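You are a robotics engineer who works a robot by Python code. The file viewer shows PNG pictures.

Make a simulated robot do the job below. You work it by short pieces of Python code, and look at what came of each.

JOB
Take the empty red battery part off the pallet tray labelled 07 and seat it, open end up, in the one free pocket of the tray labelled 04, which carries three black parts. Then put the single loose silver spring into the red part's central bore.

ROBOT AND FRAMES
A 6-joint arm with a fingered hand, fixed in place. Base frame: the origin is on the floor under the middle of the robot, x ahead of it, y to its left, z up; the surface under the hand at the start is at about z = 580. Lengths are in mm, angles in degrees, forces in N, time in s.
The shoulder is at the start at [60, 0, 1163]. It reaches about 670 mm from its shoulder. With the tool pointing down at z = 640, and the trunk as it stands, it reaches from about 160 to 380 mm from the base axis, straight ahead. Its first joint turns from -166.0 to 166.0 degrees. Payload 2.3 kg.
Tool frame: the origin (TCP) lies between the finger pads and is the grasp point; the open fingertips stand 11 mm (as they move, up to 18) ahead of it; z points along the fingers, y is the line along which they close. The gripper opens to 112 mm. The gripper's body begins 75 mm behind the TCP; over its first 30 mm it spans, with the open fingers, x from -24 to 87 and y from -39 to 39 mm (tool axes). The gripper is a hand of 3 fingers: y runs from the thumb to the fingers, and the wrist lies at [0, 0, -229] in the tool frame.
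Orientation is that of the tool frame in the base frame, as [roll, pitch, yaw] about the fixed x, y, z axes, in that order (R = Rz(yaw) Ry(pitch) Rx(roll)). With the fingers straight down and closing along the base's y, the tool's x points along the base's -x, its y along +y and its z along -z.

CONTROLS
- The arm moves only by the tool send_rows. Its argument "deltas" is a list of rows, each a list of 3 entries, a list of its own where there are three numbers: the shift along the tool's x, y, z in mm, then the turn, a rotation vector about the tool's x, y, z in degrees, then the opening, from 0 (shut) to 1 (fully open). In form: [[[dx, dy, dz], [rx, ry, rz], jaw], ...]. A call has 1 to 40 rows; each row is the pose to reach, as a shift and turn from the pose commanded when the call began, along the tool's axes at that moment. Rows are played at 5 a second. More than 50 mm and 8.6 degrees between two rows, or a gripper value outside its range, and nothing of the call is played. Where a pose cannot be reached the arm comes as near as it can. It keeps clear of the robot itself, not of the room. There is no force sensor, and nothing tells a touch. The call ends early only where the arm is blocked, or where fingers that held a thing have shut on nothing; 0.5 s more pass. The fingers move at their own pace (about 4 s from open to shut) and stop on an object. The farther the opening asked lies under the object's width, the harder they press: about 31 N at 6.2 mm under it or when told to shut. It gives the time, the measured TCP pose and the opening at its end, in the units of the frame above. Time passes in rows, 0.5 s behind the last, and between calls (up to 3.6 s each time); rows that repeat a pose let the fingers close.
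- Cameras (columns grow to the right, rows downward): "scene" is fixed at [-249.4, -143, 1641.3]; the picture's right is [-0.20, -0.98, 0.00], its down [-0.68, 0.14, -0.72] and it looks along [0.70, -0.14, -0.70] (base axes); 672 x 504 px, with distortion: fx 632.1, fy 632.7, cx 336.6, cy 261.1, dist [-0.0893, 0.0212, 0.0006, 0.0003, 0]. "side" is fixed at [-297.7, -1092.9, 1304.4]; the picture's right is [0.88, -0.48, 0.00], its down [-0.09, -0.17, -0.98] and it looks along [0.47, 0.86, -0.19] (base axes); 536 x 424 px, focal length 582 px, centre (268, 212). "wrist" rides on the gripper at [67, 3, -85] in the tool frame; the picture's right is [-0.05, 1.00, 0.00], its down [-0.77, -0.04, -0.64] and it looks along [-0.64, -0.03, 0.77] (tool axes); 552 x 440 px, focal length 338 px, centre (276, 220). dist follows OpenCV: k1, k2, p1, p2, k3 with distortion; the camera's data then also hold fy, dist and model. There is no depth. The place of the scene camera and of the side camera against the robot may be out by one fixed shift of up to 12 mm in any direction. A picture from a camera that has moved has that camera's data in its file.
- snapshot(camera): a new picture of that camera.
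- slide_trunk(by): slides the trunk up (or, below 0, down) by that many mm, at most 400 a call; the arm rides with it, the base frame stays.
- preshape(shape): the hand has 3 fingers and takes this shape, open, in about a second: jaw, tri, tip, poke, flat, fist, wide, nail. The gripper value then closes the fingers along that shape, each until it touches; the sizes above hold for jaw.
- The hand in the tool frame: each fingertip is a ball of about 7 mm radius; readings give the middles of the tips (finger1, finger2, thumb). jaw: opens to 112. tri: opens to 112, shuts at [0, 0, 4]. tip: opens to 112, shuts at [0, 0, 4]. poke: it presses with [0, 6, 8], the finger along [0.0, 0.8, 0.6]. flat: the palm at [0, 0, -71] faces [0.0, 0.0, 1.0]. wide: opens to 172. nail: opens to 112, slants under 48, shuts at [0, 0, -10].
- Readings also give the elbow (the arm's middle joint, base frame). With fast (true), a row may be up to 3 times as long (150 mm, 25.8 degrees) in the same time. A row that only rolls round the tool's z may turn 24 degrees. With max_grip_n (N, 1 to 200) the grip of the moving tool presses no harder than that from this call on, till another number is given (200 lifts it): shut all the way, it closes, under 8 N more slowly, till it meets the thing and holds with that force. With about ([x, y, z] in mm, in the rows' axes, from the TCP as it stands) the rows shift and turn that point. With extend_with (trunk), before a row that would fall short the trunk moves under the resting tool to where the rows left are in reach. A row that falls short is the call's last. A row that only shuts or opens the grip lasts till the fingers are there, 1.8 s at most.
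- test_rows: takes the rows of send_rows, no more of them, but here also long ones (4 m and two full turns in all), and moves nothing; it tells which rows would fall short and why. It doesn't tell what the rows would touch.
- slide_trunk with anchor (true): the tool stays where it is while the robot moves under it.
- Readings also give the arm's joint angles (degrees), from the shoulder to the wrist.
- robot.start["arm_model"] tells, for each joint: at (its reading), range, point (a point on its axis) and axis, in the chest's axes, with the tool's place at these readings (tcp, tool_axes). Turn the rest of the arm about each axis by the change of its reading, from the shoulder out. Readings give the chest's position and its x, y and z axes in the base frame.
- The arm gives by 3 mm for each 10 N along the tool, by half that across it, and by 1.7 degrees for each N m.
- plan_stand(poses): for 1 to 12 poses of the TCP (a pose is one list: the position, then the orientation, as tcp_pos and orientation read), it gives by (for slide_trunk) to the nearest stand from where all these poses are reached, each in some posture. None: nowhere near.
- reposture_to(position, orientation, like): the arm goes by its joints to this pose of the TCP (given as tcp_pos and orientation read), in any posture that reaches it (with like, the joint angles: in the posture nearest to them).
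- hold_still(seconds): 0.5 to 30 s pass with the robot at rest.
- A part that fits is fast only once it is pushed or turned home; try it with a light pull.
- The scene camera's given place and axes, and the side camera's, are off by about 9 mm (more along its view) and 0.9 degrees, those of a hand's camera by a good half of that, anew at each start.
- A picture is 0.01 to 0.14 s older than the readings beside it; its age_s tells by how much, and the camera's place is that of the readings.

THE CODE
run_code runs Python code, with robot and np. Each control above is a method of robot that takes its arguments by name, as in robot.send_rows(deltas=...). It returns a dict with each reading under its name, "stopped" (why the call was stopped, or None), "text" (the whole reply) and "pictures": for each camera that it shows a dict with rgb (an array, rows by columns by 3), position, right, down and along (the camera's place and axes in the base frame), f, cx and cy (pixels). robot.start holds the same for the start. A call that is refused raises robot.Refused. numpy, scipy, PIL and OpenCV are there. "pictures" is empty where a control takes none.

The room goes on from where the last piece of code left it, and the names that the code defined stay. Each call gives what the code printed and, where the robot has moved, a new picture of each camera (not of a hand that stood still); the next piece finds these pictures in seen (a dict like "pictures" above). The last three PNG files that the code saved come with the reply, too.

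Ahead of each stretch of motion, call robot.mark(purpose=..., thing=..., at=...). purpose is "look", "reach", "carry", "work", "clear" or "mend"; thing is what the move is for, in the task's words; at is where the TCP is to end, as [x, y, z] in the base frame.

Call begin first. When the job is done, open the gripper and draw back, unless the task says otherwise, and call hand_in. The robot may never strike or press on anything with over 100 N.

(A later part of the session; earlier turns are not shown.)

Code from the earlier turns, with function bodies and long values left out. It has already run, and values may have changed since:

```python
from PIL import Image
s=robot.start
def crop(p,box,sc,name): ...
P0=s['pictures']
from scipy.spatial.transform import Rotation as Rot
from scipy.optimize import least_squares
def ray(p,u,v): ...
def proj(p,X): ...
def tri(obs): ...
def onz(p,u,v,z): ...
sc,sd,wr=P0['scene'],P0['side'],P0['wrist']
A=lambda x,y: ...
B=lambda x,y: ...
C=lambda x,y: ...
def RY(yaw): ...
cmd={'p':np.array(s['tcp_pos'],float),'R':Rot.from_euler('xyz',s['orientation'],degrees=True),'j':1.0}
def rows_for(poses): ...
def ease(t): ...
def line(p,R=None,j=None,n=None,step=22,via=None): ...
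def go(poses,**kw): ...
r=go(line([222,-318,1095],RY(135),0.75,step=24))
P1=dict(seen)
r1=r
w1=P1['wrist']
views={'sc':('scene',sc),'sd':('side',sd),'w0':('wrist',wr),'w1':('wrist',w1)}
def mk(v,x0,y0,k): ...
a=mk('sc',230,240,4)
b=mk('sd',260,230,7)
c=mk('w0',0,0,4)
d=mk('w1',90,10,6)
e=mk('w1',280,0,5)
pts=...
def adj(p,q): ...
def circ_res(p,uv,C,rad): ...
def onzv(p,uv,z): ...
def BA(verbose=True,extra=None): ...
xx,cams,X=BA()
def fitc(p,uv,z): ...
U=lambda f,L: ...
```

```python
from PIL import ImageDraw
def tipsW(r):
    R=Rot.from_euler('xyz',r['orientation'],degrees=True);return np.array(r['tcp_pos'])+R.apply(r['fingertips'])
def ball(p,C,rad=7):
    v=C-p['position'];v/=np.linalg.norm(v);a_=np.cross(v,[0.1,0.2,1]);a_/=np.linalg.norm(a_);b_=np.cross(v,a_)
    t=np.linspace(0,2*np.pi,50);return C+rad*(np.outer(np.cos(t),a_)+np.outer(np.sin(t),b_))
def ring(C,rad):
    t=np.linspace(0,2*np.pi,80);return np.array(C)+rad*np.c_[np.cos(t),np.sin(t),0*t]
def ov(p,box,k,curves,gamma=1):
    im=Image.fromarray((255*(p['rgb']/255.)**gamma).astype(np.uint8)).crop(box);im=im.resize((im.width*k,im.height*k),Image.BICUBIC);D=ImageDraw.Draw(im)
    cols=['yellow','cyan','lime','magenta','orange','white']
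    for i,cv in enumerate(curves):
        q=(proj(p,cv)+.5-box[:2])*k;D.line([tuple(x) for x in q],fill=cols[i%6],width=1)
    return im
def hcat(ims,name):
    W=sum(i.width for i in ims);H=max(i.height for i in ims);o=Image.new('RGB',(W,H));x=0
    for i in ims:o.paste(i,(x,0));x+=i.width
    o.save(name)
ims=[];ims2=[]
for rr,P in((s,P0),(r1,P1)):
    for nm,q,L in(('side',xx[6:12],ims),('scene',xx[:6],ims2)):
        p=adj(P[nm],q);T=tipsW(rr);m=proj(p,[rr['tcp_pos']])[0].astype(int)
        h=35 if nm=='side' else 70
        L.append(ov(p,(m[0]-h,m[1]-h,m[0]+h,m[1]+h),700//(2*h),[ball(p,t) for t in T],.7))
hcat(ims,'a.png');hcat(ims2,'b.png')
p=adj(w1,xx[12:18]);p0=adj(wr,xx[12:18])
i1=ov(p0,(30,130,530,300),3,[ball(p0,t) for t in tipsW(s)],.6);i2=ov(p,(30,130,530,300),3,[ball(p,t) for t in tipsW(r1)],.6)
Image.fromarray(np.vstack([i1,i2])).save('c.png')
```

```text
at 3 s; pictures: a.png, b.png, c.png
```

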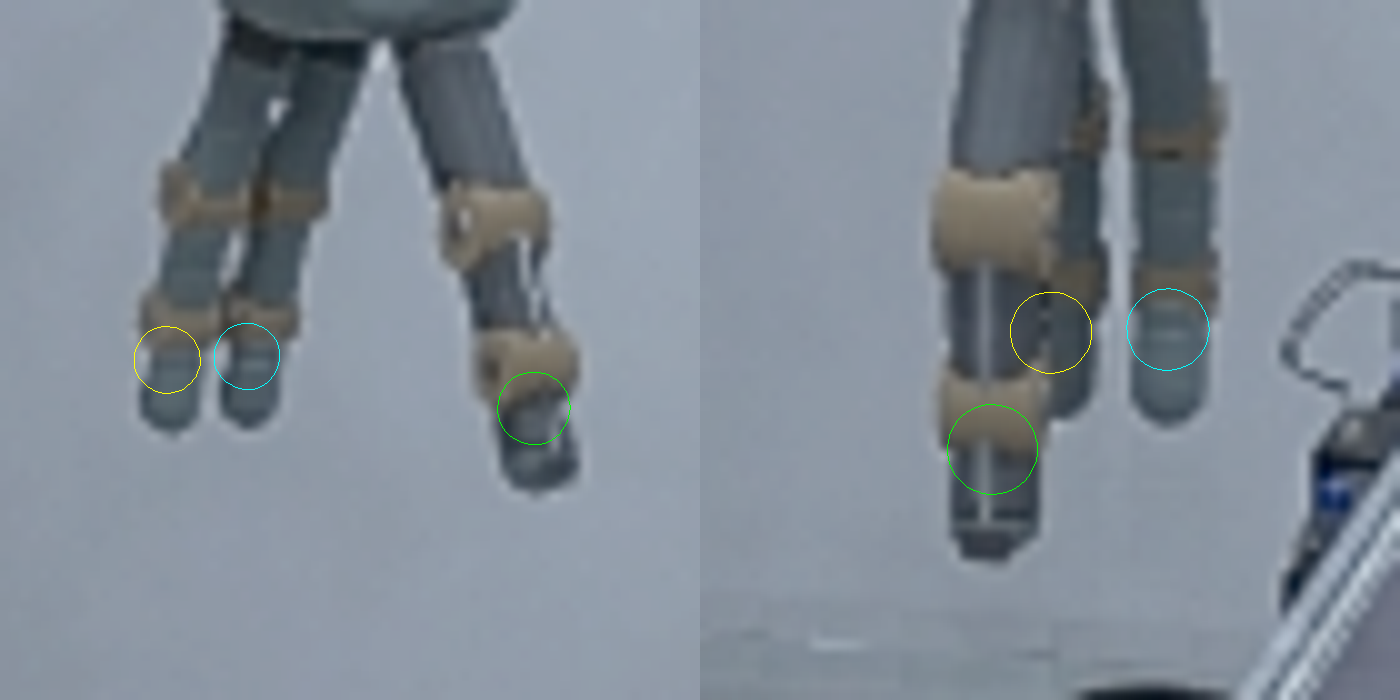

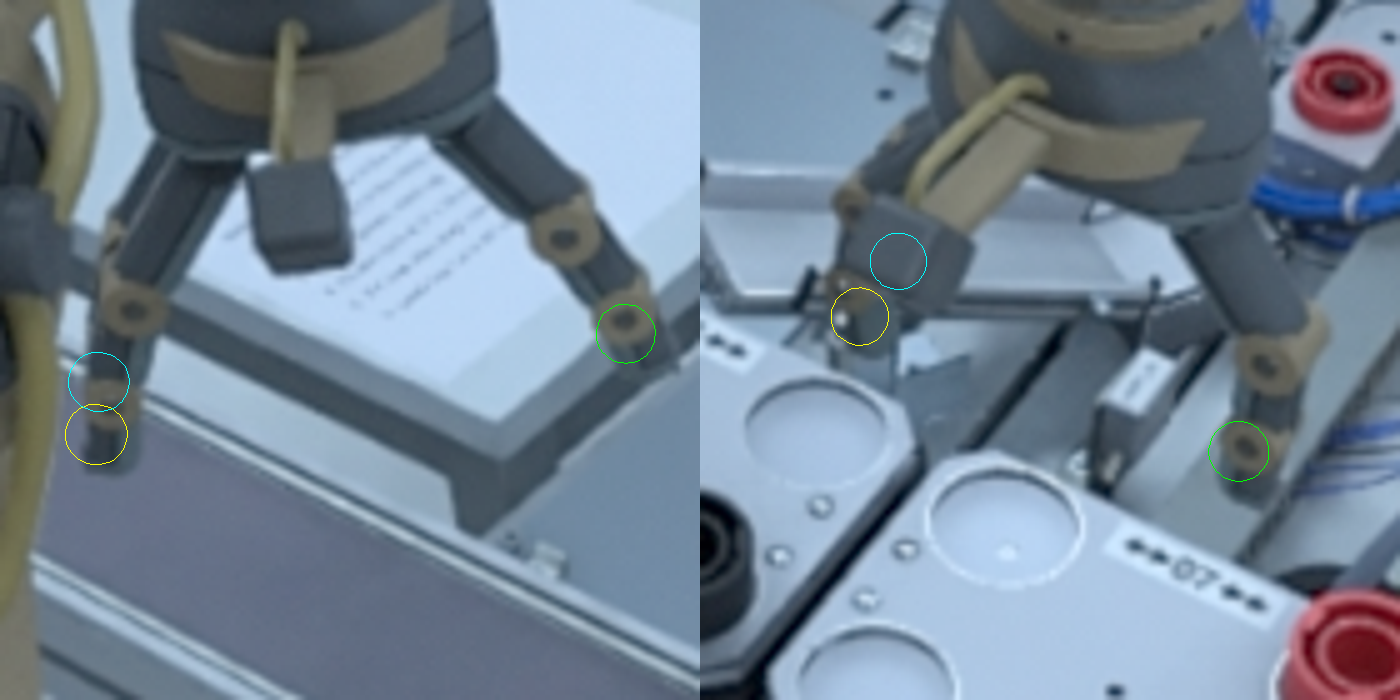

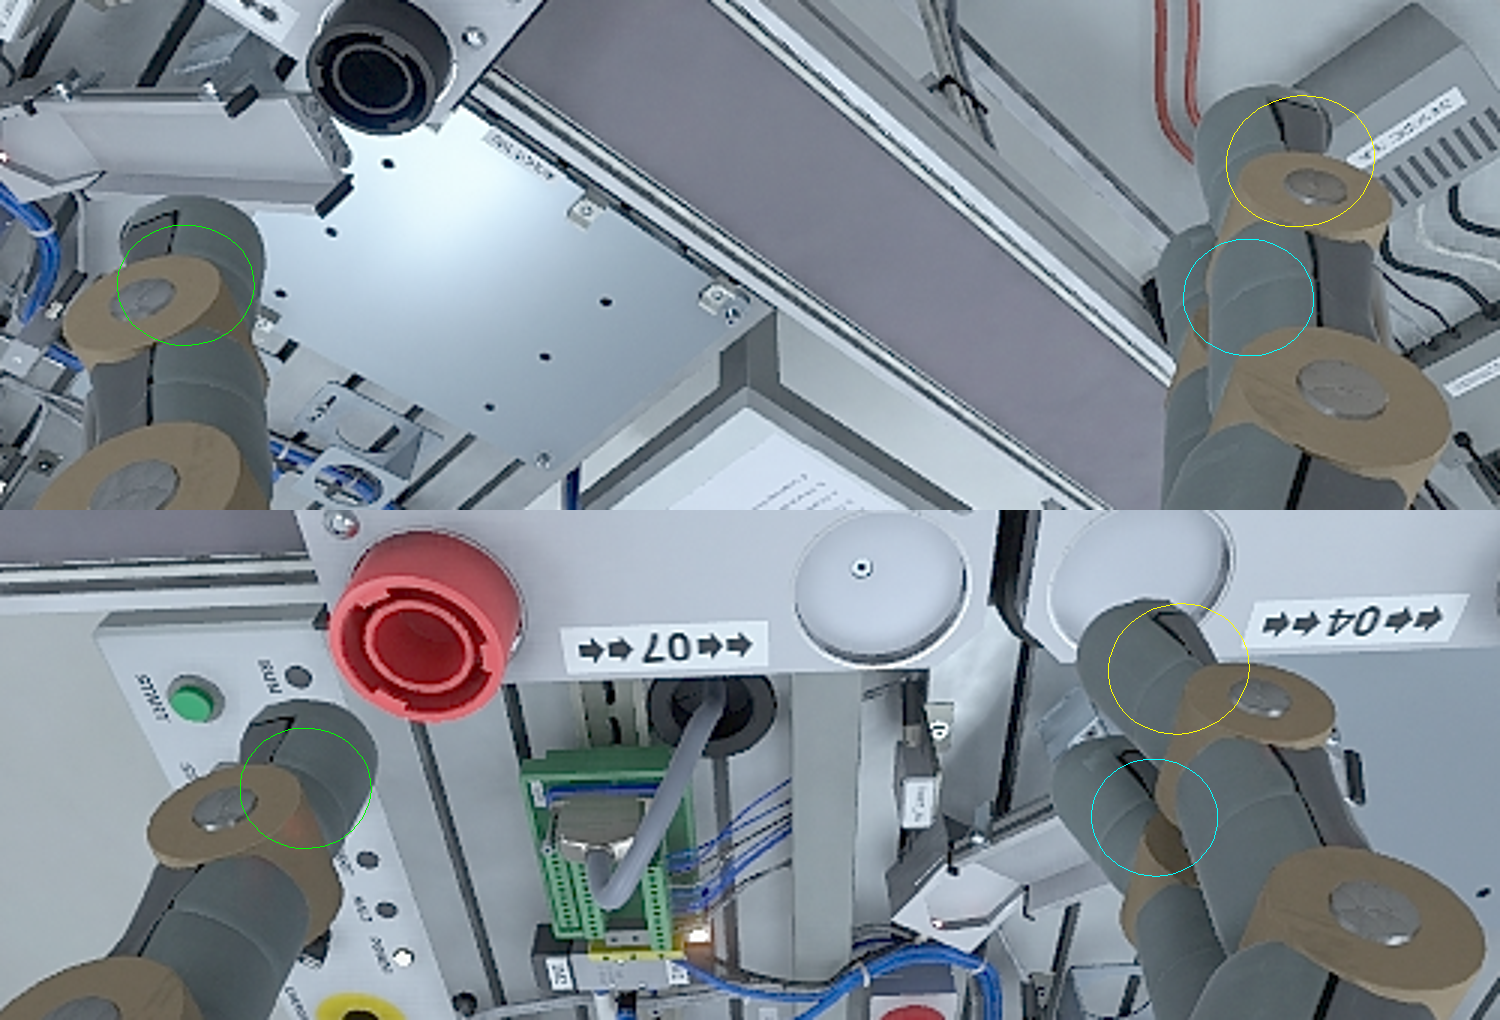

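```python
tipobs=[]
def addt(rr,P,nm,L):
    q={'side':xx[6:12],'scene':xx[:6]}[nm];m=proj(adj(P[nm],q),[rr['tcp_pos']])[0].astype(int);h=35 if nm=='side' else 70
    f=mk({'side':'sd','scene':'sc'}[nm],m[0]-h,m[1]-h,700//(2*h))
    for i,x,y in L: tipobs.append((tipsW(rr)[i],*f(x,y),0.7 if nm=='side' else 1.3))
addt(s,P0,'side',[(0,170,402),(1,249,398),(2,538,458)]);addt(r1,P1,'side',[(0,363,383),(1,467,388),(2,292,516)])
addt(s,P0,'scene',[(0,113,447),(2,645,352)]);addt(r1,P1,'scene',[(2,550,478)])
for v,rr,L in(('w0',s,[(2,194,257),(0,1267,150)]),('w1',r1,[(2,309,252),(0,1147,153),(1,1115,284)])):
    for i,x,y in L: tipobs.append((tipsW(rr)[i],*mk(v,30,130,3)(x,y),3.0))
def ex(x,cams,X): return np.concatenate([(proj(cams[v],T)[0]-[u,w])/sg for T,v,u,w,sg in tipobs])
xx,cams,X=BA(extra=ex);print(ex(xx,cams,X).reshape(-1,2).T)
print('red top',fitc(cams['w1'],U(d,[(298,968),(330,893),(440,852),(560,886),(650,1015),(620,1100),(515,1144),(400,1115),(325,1045)]),X['red'][2]))
print('free',fitc(cams['w0'],U(c,[(62,225),(130,157),(230,200),(290,305),(222,379),(120,335)]),X['hole04'][2]))
print('free',fitc(cams['w1'],U(e,[(497,800),(560,680),(690,625),(780,660),(809,730),(770,825),(520,865)]),X['hole04'][2]))
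```

```text
cost 16.905836163465406 
 [[ -2.91  -0.07 -20.76   0.21   0.09  -0.27]
 [  7.66  -3.23  -2.89  -0.71   0.01   0.31]
 [  0.62  -1.32 -11.32   0.     0.28  -0.05]] 
sd wrist [0.79 0.78 0.89 0.22 0.21 0.13]
[[-0.31  0.01  0.12  0.01 -0.03 -0.02]
 [ 0.33 -0.05 -0.24 -0.01  0.04  0.01]]
hole04 [ 340.11 -220.48  970.2 ] [0.94 0.76 1.01] [0.1, 0.1, 0.0, 0.0]
hole07 [ 219.28 -341.98  970.23] [0.73 0.79 1.02] [0.1, 0.1, 0.1]
s04a [ 297.68 -278.29  970.63] [0.9  0.72 1.07] [0.2, 0.1, 0.2]
s04b [ 282.56 -263.23  970.38] [1.47 0.69 2.5 ] [0.2, 0.1]
s07a [ 277.55 -298.25  971.06] [1.56 0.85 2.75] [0.0, 0.0]
s07b [ 261.83 -283.    971.95] [1.21 0.72 2.3 ] [0.0, 0.0]
s07c [ 176.78 -399.66  970.67] [0.77 0.95 1.05] [0.1, 0.1, 0.1]
s07d [ 161.52 -384.52  970.67] [0.76 0.89 1.04] [0.0, 0.3, 0.1]
s04c [ 398.49 -176.88  970.67] [1.24 0.86 1.08] [0.1, 0.0]
blkFar [ 402.13 -206.21  988.72] [1.41 1.06 1.67] [0.3, 0.7, 0.3]
blkNear [ 353.92 -157.7   988.64] [1.21 0.89 1.65] [0.2, 0.3, 0.2]
blk3 [ 277.05 -234.66  989.55] [1.13 0.73 1.69] [0.4, 0.2, 0.2]
red [ 205.24 -404.56  988.32] [0.88 1.14 1.32] [0.5, 0.3, 0.4]
red2 [ 587.39 -556.16  825.16] [4.18 3.89 4.08] [0.1, 0.4, 0.6]
[[ 0.31  0.45 -0.12 -1.12  0.69  0.41 -0.39 -0.82 -0.06  0.85 -0.92  0.16
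  -1.27  0.11]
 [ 0.32  0.26 -0.45  0.29 -0.91 -1.12  0.31 -0.25 -1.01  0.44 -0.53  0.33
  -1.11  0.13]]
red top (array([ 205.77, -405.73,   19.89]), 0.11)
free (array([ 326.37, -282.83,   21.87]), 0.05)
free (array([ 326.42, -283.34,   21.98]), 0.22)
at 3 s; pictures: none, as the robot has not moved
```

```python
cmd['p']=cmd['p']+np.array([0.8,-0.7,1.0])
robot.mark(purpose="reach",thing="empty red battery part on tray 07",at=[205.7,-405.5,987])
r2=go(line([205.7,-405.5,1025],RY(135),0.58,step=16,via=[[207,-400,1070]]))
```

```text
time: 5.2
tcp_pos: [203.1, -404.9, 1023.7]
orientation: [179.9, -0.2, 135.2]
gripper_width: 64.0
shape: jaw
fingertips: [[9.4, 38.5, 3.5], [-10.0, 39.6, 4.2], [-0.8, -40.2, 3.9]]
joint angles: [70.3, 63.0, 0.0, 31.9, -32.2, 103.0, -147.5]
elbow: [135.0, -203.4, 1238.1]
joints allow a turn about the tool's z of: [320.0, -20.0]
trunk travel left (down, up): [-518.0, 72.0]
chest position: [-1.1, -1.1, 1163.3]
chest axes: [[1.0, 0.0, 0.0008], [0.0, 1.0, 0.0003], [-0.0008, -0.0003, 1.0]]
stopped None cmd [ 205.7 -405.5 1025. ]
at 5 s; pictures: scene, wrist, side
```

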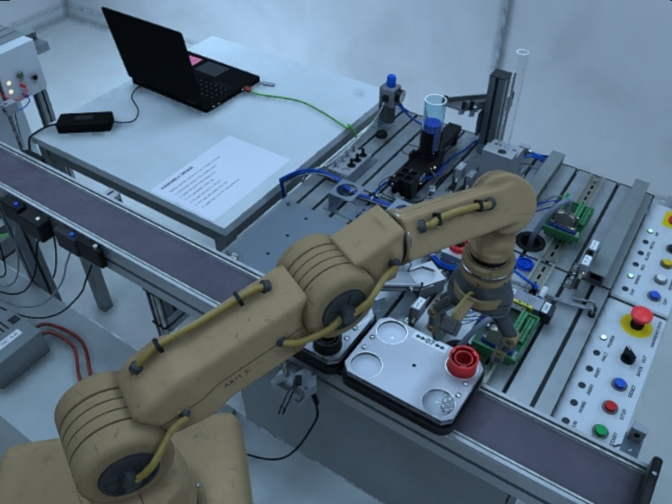

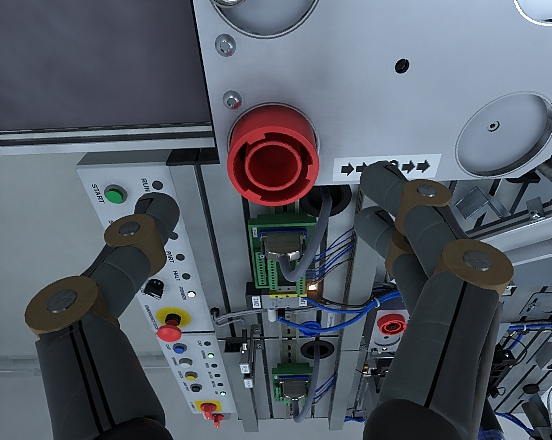

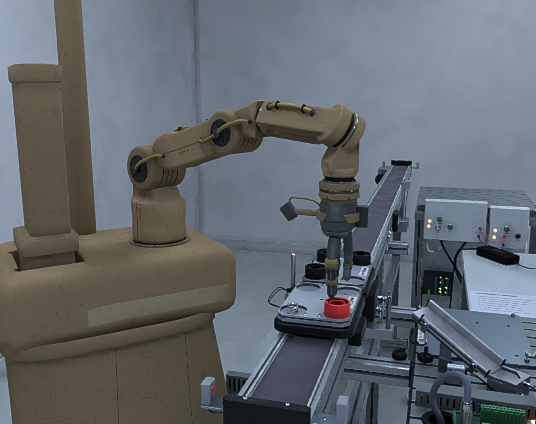

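```python
P2=dict(seen);w2=P2['wrist'];print({a:b for a,b in w2.items() if a!='rgb'})
crop(w2,(200,0,430,220),5,'a.png')
crop(w2,(370,60,552,350),4,'b.png')
p=adj(P2['side'],xx[6:12])
ov(p,(295,250,375,330),12,[ball(p,t) for t in tipsW(r2)]+[ring([205.8,-405.7,988.3],20)],.7).save('c.png')
```

```text
{'position': array([ 158.3, -356. , 1108.6]), 'right': array([0.74, 0.67, 0.  ]), 'down': array([ 0.52, -0.57,  0.63]), 'along': array([ 0.43, -0.47, -0.77]), 'f': 337.9, 'cx': 276.0, 'cy': 220.0, 'age_s': 0.036}
at 5 s; pictures: a.png, b.png, c.png
```

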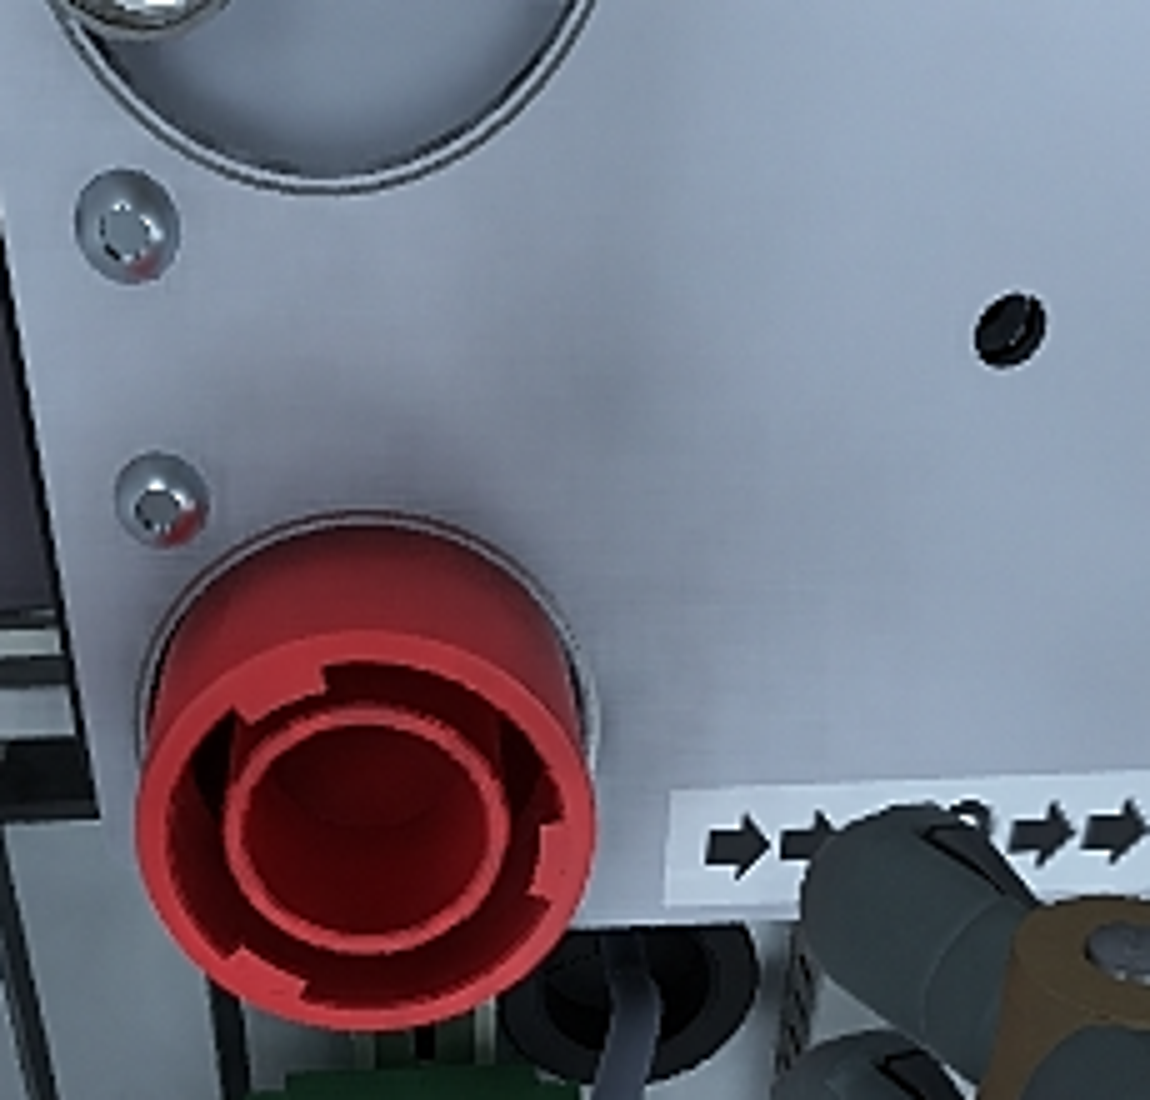

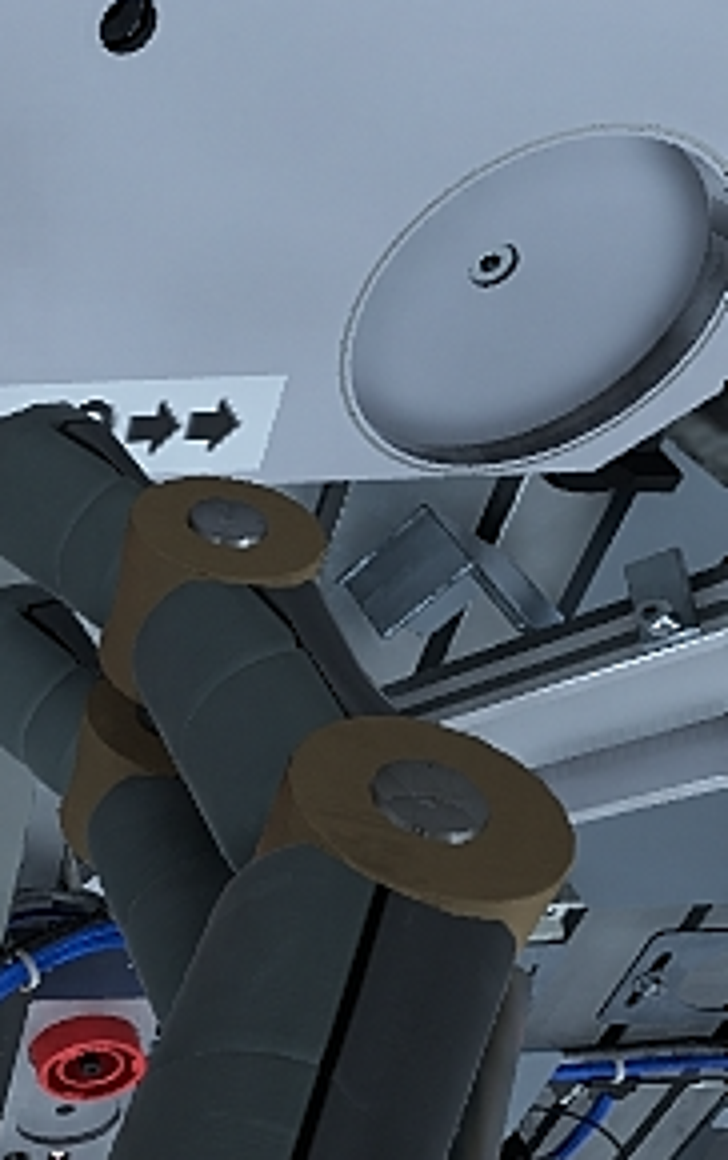

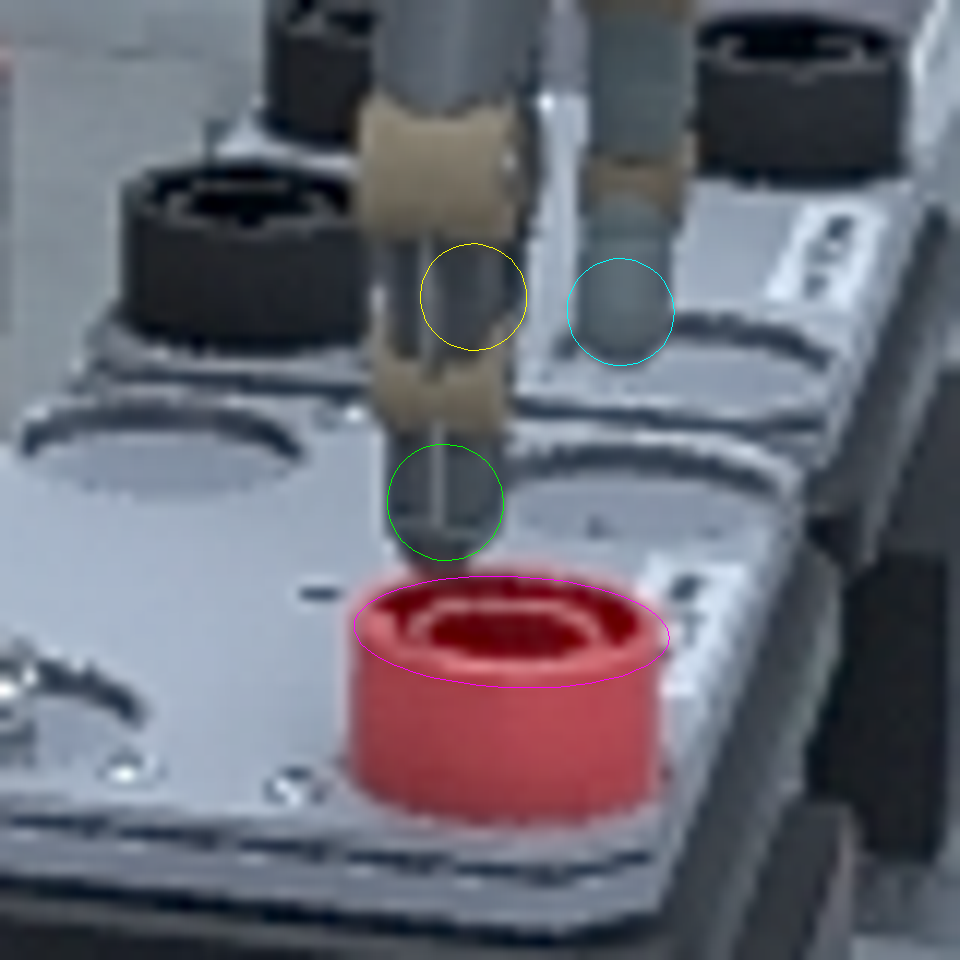

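```python
views['w2']=('wrist',w2);g=mk('w2',200,0,5);h=mk('w2',370,60,4)
pts['hole07'].append(g(1010,330));pts['s07c'].append(g(162,499));pts['s07d'].append(g(127,226))
pts['s_pk']=[e(186,745),h(492,263)]
pts['s_lab1']=[d(762,956),g(668,790)]
pts['red2'].append(h(89,1063))
pts.pop('red',None)
xx,cams,X=BA(extra=ex)
def fitc3(obs,z0):
    q0=fitc(cams[obs[0][0]],obs[0][1],z0)[0]
    S=least_squares(lambda q:np.concatenate([circ_res(cams[v],uv,q[:3],q[3]) for v,uv in obs]),[q0[0],q0[1],z0,q0[2]],diff_step=1e-5)
    return S.x,np.std(S.fun)
o1=U(d,[(298,968),(330,893),(440,852),(560,886),(650,1015),(620,1100),(515,1144),(400,1115),(325,1045)])
o2=U(g,[(135,835),(190,705),(365,631),(530,688),(597,825),(540,965),(375,1031),(215,985)])
print('top',fitc3([('w1',o1),('w2',o2)],990))
i1=U(d,[(371,975),(460,899),(588,1008),(500,1087)]);i2=U(g,[(224,830),(365,706),(510,826),(370,954)])
print('inner ring outer',fitc3([('w1',i1),('w2',i2)],990))
print('bore',fitc(cams['w2'],U(g,[(243,830),(365,724),(490,826),(370,937)]),988))
print('pocket of red',fitc(cams['w2'],U(g,[(138,700),(200,575),(365,509),(520,560),(600,710)]),X['hole07'][2]))
print('pk7a',fitc(cams['w2'],U(h,[(340,370),(440,200),(620,124),(460,473)]),X['hole07'][2]),fitc(cams['w2'],U(h,[(351,370),(448,208),(620,135),(460,465)]),X['hole07'][2]))
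print('free',fitc(cams['w0'],U(c,[(62,225),(130,157),(230,200),(290,305),(222,379),(120,335)]),X['hole04'][2]))
print('free',fitc(cams['w1'],U(e,[(497,800),(560,680),(690,625),(780,660),(809,730),(770,825),(520,865)]),X['hole04'][2]))
am=s['arm_model']
def FK(r):
    q=np.array(r['joint angles'])-am['at'];p=np.array(am['tcp'],float)
    for i in range(6,-1,-1):
        ax=np.array(am['axis'][i]);pt=np.array(am['point'][i]);p=pt+Rot.from_rotvec(ax*np.radians(q[i])).apply(p-pt)
    return p+[-0.8,-0.4,1163]
for rr in(s,r1,r2):print(FK(rr),rr['tcp_pos'])
```

```text
cost 19.614012460408127 
 [[ -4.78  -0.92 -22.71   0.14   0.23  -0.21]
 [  6.45  -3.83  -6.4   -0.75   0.06   0.34]
 [  1.14  -1.12 -11.31   0.01   0.2   -0.  ]] 
sd wrist [0.67 0.68 0.87 0.2  0.17 0.12]
[[-0.45 -0.04  0.14  0.02 -0.02 -0.02]
 [-0.07 -0.27 -0.4   0.02 -0.02  0.01]
 [ 0.59  0.28  0.11 -0.04  0.05  0.01]]
hole04 [ 340.22 -220.7   969.59] [0.91 0.71 0.98] [0.1, 0.0, 0.0, 0.0]
hole07 [ 218.91 -342.28  969.62] [0.68 0.68 0.98] [0.1, 0.2, 0.0, 0.0]
s04a [ 297.6  -278.55  970.08] [0.86 0.67 1.04] [0.2, 0.1, 0.2]
s04b [ 282.55 -263.42  969.73] [1.46 0.65 2.49] [0.2, 0.1]
s07a [ 277.49 -298.54  970.36] [1.55 0.81 2.75] [0.0, 0.0]
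s07b [ 261.74 -283.22  971.29] [1.2  0.67 2.3 ] [0.1, 0.0]
s07c [ 176.14 -400.05  970.12] [0.69 0.81 1.03] [0.1, 0.1, 0.1, 0.1]
s07d [ 160.88 -384.88  970.12] [0.67 0.75 1.02] [0.1, 0.2, 0.1, 0.1]
s04c [ 398.74 -177.05  970.11] [1.2  0.82 1.06] [0.1, 0.0]
blkFar [ 402.4  -206.47  988.12] [1.38 1.03 1.66] [0.4, 0.7, 0.3]
blkNear [ 354.12 -157.74  988.1 ] [1.2  0.87 1.63] [0.2, 0.3, 0.2]
blk3 [ 277.05 -234.76  989.04] [1.12 0.7  1.68] [0.3, 0.2, 0.1]
red2 [ 589.14 -559.61  821.67] [3.42 3.04 3.03] [0.2, 0.8, 0.6, 0.5]
s_pk [ 276.08 -328.1   964.02] [0.88 0.73 1.26] [0.1, 0.0]
s_lab1 [ 230.97 -389.75  968.01] [0.83 0.88 1.39] [0.1, 0.1]
top (array([ 205.18, -405.51,  988.96,   19.95]), np.float64(0.2626712681750499))
inner ring outer (array([ 205.13, -405.47,  986.99,   12.52]), np.float64(0.2239725428973553))
bore (array([ 204.64, -404.99,   10.68]), 0.08)
pocket of red (array([ 204.89, -405.  ,   22.08]), 0.02)
pk7a (array([ 281.85, -328.16,   21.95]), 0.16) (array([ 282.03, -328.05,   20.78]), 0.26)
free (array([ 326.35, -283.17,   21.92]), 0.05)
free (array([ 326.41, -283.67,   22.02]), 0.23)
[ 328.07  -94.03 1177.55] [327.7, -91.2, 1178.0]
[ 224.11 -319.8  1095.53] [223.4, -319.2, 1096.8]
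[ 204.53 -405.8  1022.83] [203.1, -404.9, 1023.7]
at 5 s; pictures: none, as the robot has not moved
```

```python
cmd['p']=np.array([204.0,-404.8,1024.0])
robot.mark(purpose="reach",thing="empty red battery part on tray 07",at=[205.2,-405.2,985])
r3=go(line([205.2,-405.2,985],RY(135),0.48,n=5)+[([205.2,-405.2,985],RY(135),0.0)],max_grip_n=12)
```

```text
time: 8.1
tcp_pos: [205.9, -405.2, 982.8]
orientation: [180.0, -0.1, 134.6]
gripper_width: 32.5
shape: jaw
fingertips: [[9.9, 23.2, 3.8], [-10.3, 24.0, 3.8], [0.1, -23.5, 2.6]]
joint angles: [70.1, 63.6, 0.0, 41.4, -26.4, 89.6, -141.2]
elbow: [137.4, -203.3, 1237.5]
joints allow a turn about the tool's z of: [310.0, -30.0]
trunk travel left (down, up): [-518.0, 72.0]
chest position: [-1.1, -1.1, 1163.3]
chest axes: [[1.0, 0.0, 0.0008], [0.0, 1.0, 0.0002], [-0.0008, -0.0002, 1.0]]
stopped None cmd [ 205.2 -405.2  985. ]
at 8 s; pictures: scene, wrist, side
```

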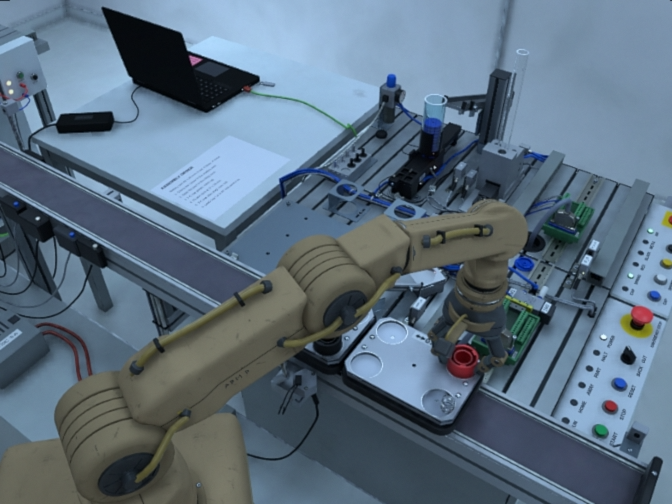

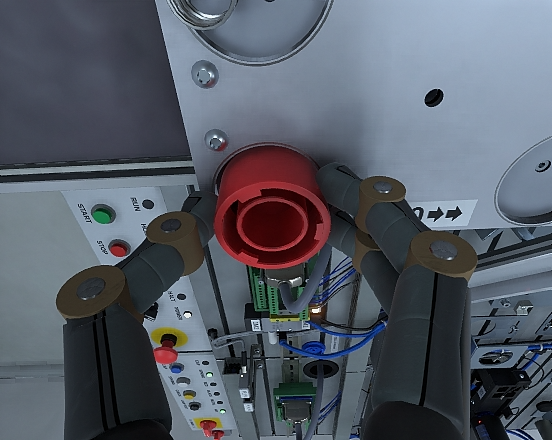

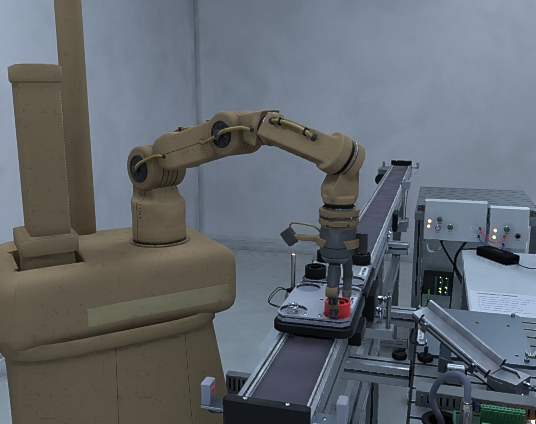

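```python
P3=dict(seen);w3=P3['wrist']
crop(w3,(170,40,460,290),4,'a.png')
p=adj(P3['side'],xx[6:12])
ov(p,(295,265,375,335),12,[ball(p,t) for t in tipsW(r3)],.7).save('b.png')
crop(w3,(150,0,350,100),6,'c.png')
```

```text
at 8 s; pictures: a.png, b.png, c.png
```

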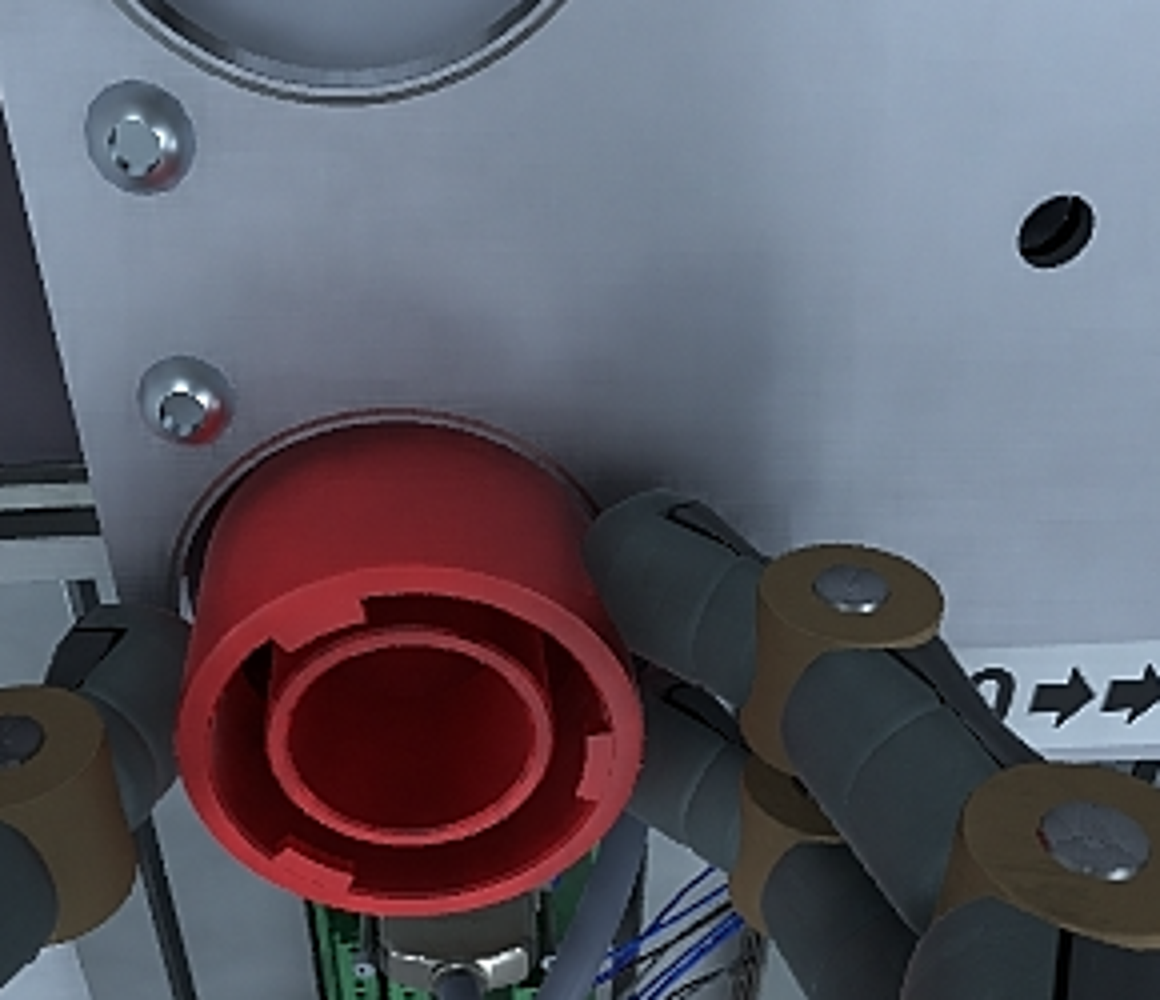

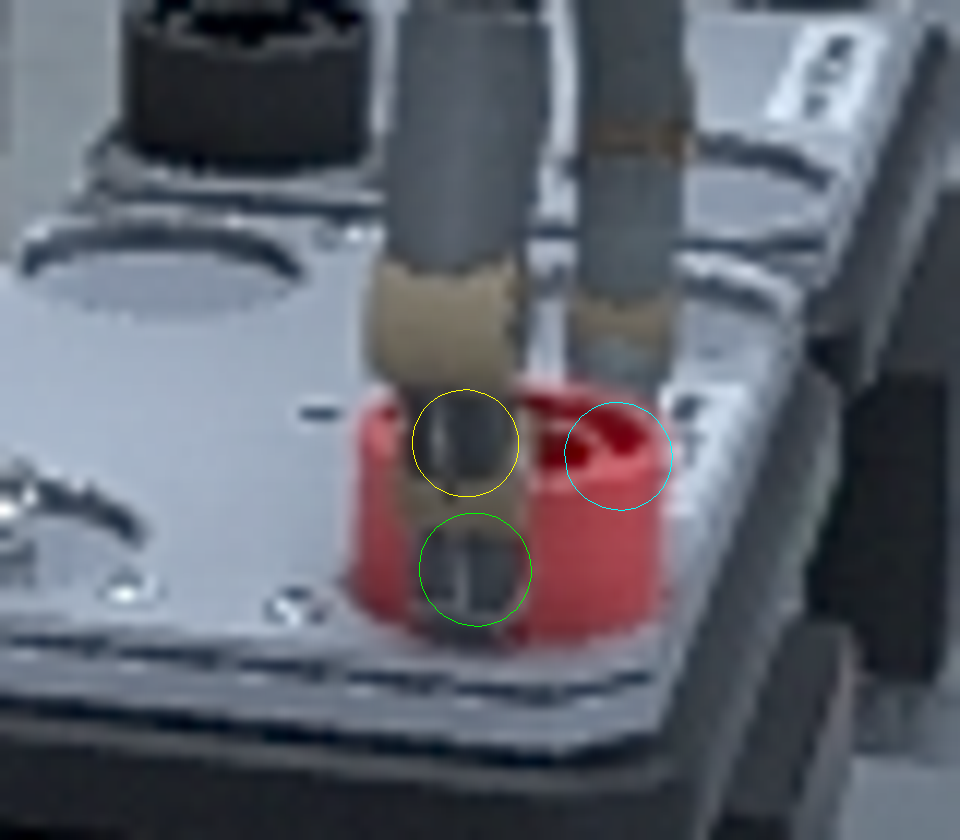

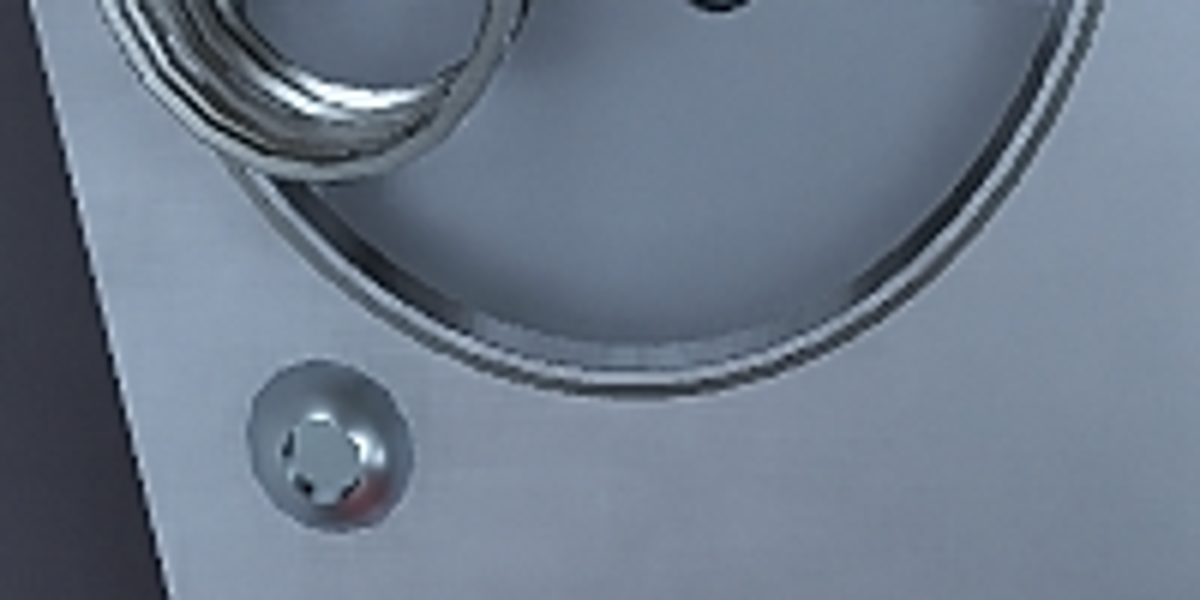

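```python
views['w3']=('wrist',w3);g3=mk('w3',170,40,4)
pts['hole07'].append(g3(1056,231));pts['s07c'].append(g3(185,401));pts['s07d'].append(g3(140,137))
xx,cams,X=BA(extra=ex,verbose=False);print(xx[12:42].reshape(-1,6),X['hole07'])
o3=U(g3,[(176,745),(245,617),(410,565),(570,612),(644,735),(580,858),(420,916),(260,868)])
print('top before',fitc3([('w1',o1),('w2',o2)],990))
for z in(988,989,990):print(z,fitc(cams['w3'],o3,z))
print('free',fitc(cams['w1'],U(e,[(497,800),(560,680),(690,625),(780,660),(809,730),(770,825),(520,865)]),X['hole04'][2]))
robot.mark(purpose="carry",thing="red battery part to the free pocket of tray 04",at=[326.2,-283.5,984])
r4=go(line([326.2,-283.5,1003],RY(135),0.0,n=15,via=[[205.2,-405.2,1010],[205.2,-405.2,1040],[326.2,-283.5,1045]]))
```

```text
[[  1.06  -0.98 -11.22   0.05   0.22   0.  ]
 [ -0.44  -0.04   0.14   0.02  -0.02  -0.02]
 [ -0.05  -0.32  -0.43   0.02  -0.02   0.01]
 [  0.68   0.16   0.05  -0.03   0.05   0.01]
 [ -0.08   0.17   0.09  -0.01   0.    -0.01]] [ 218.87 -342.15  969.65]
top before (array([ 205.15, -405.37,  988.92,   19.93]), np.float64(0.26445968523401))
988 (array([ 207.1 , -405.6 ,   19.99]), 0.21)
989 (array([ 206.52, -404.95,   19.76]), 0.21)
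990 (array([ 205.95, -404.3 ,   19.54]), 0.21)
free (array([ 326.33, -283.56,   22.01]), 0.23)
time: 11.6
tcp_pos: [327.5, -285.8, 1003.5]
orientation: [180.0, -0.1, 134.6]
gripper_width: 32.5
shape: jaw
fingertips: [[9.9, 23.2, 3.8], [-10.3, 24.0, 3.8], [0.1, -23.5, 2.6]]
joint angles: [46.8, 47.6, 0.0, 67.8, -21.4, 76.4, -112.9]
elbow: [194.5, -136.9, 1293.7]
joints allow a turn about the tool's z of: [280.0, -60.0]
trunk travel left (down, up): [-518.0, 72.0]
chest position: [-0.8, -0.6, 1163.3]
chest axes: [[1.0, 0.0, 0.0005], [0.0, 1.0, -0.0002], [-0.0005, 0.0002, 1.0]]
stopped None cmd [ 326.2 -283.5 1003. ]
at 12 s; pictures: scene, wrist, side
```

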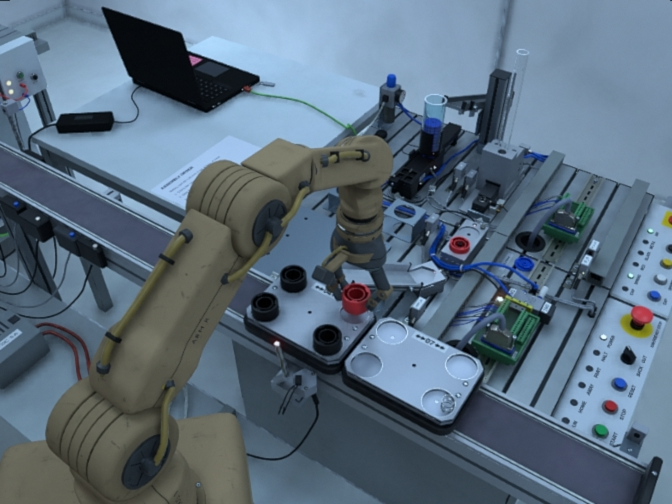

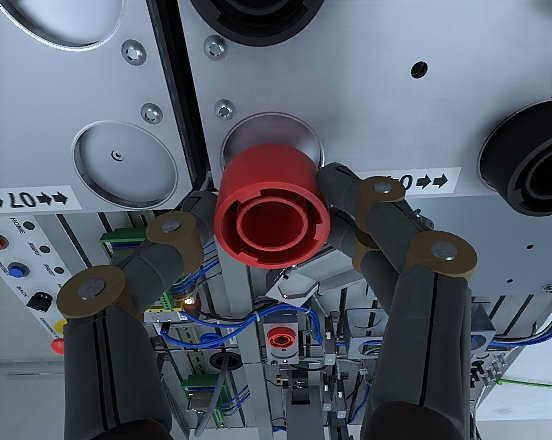

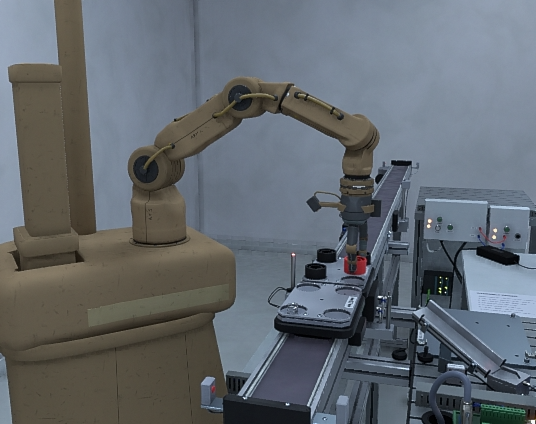

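```python
P4=dict(seen);w4=P4['wrist']
crop(w4,(170,20,460,290),4,'a.png')
crop(w4,(60,20,310,370),3,'b.png')
crop(w4,(205,100,345,275),7,'c.png')
```

```text
at 12 s; pictures: a.png, b.png, c.png
```

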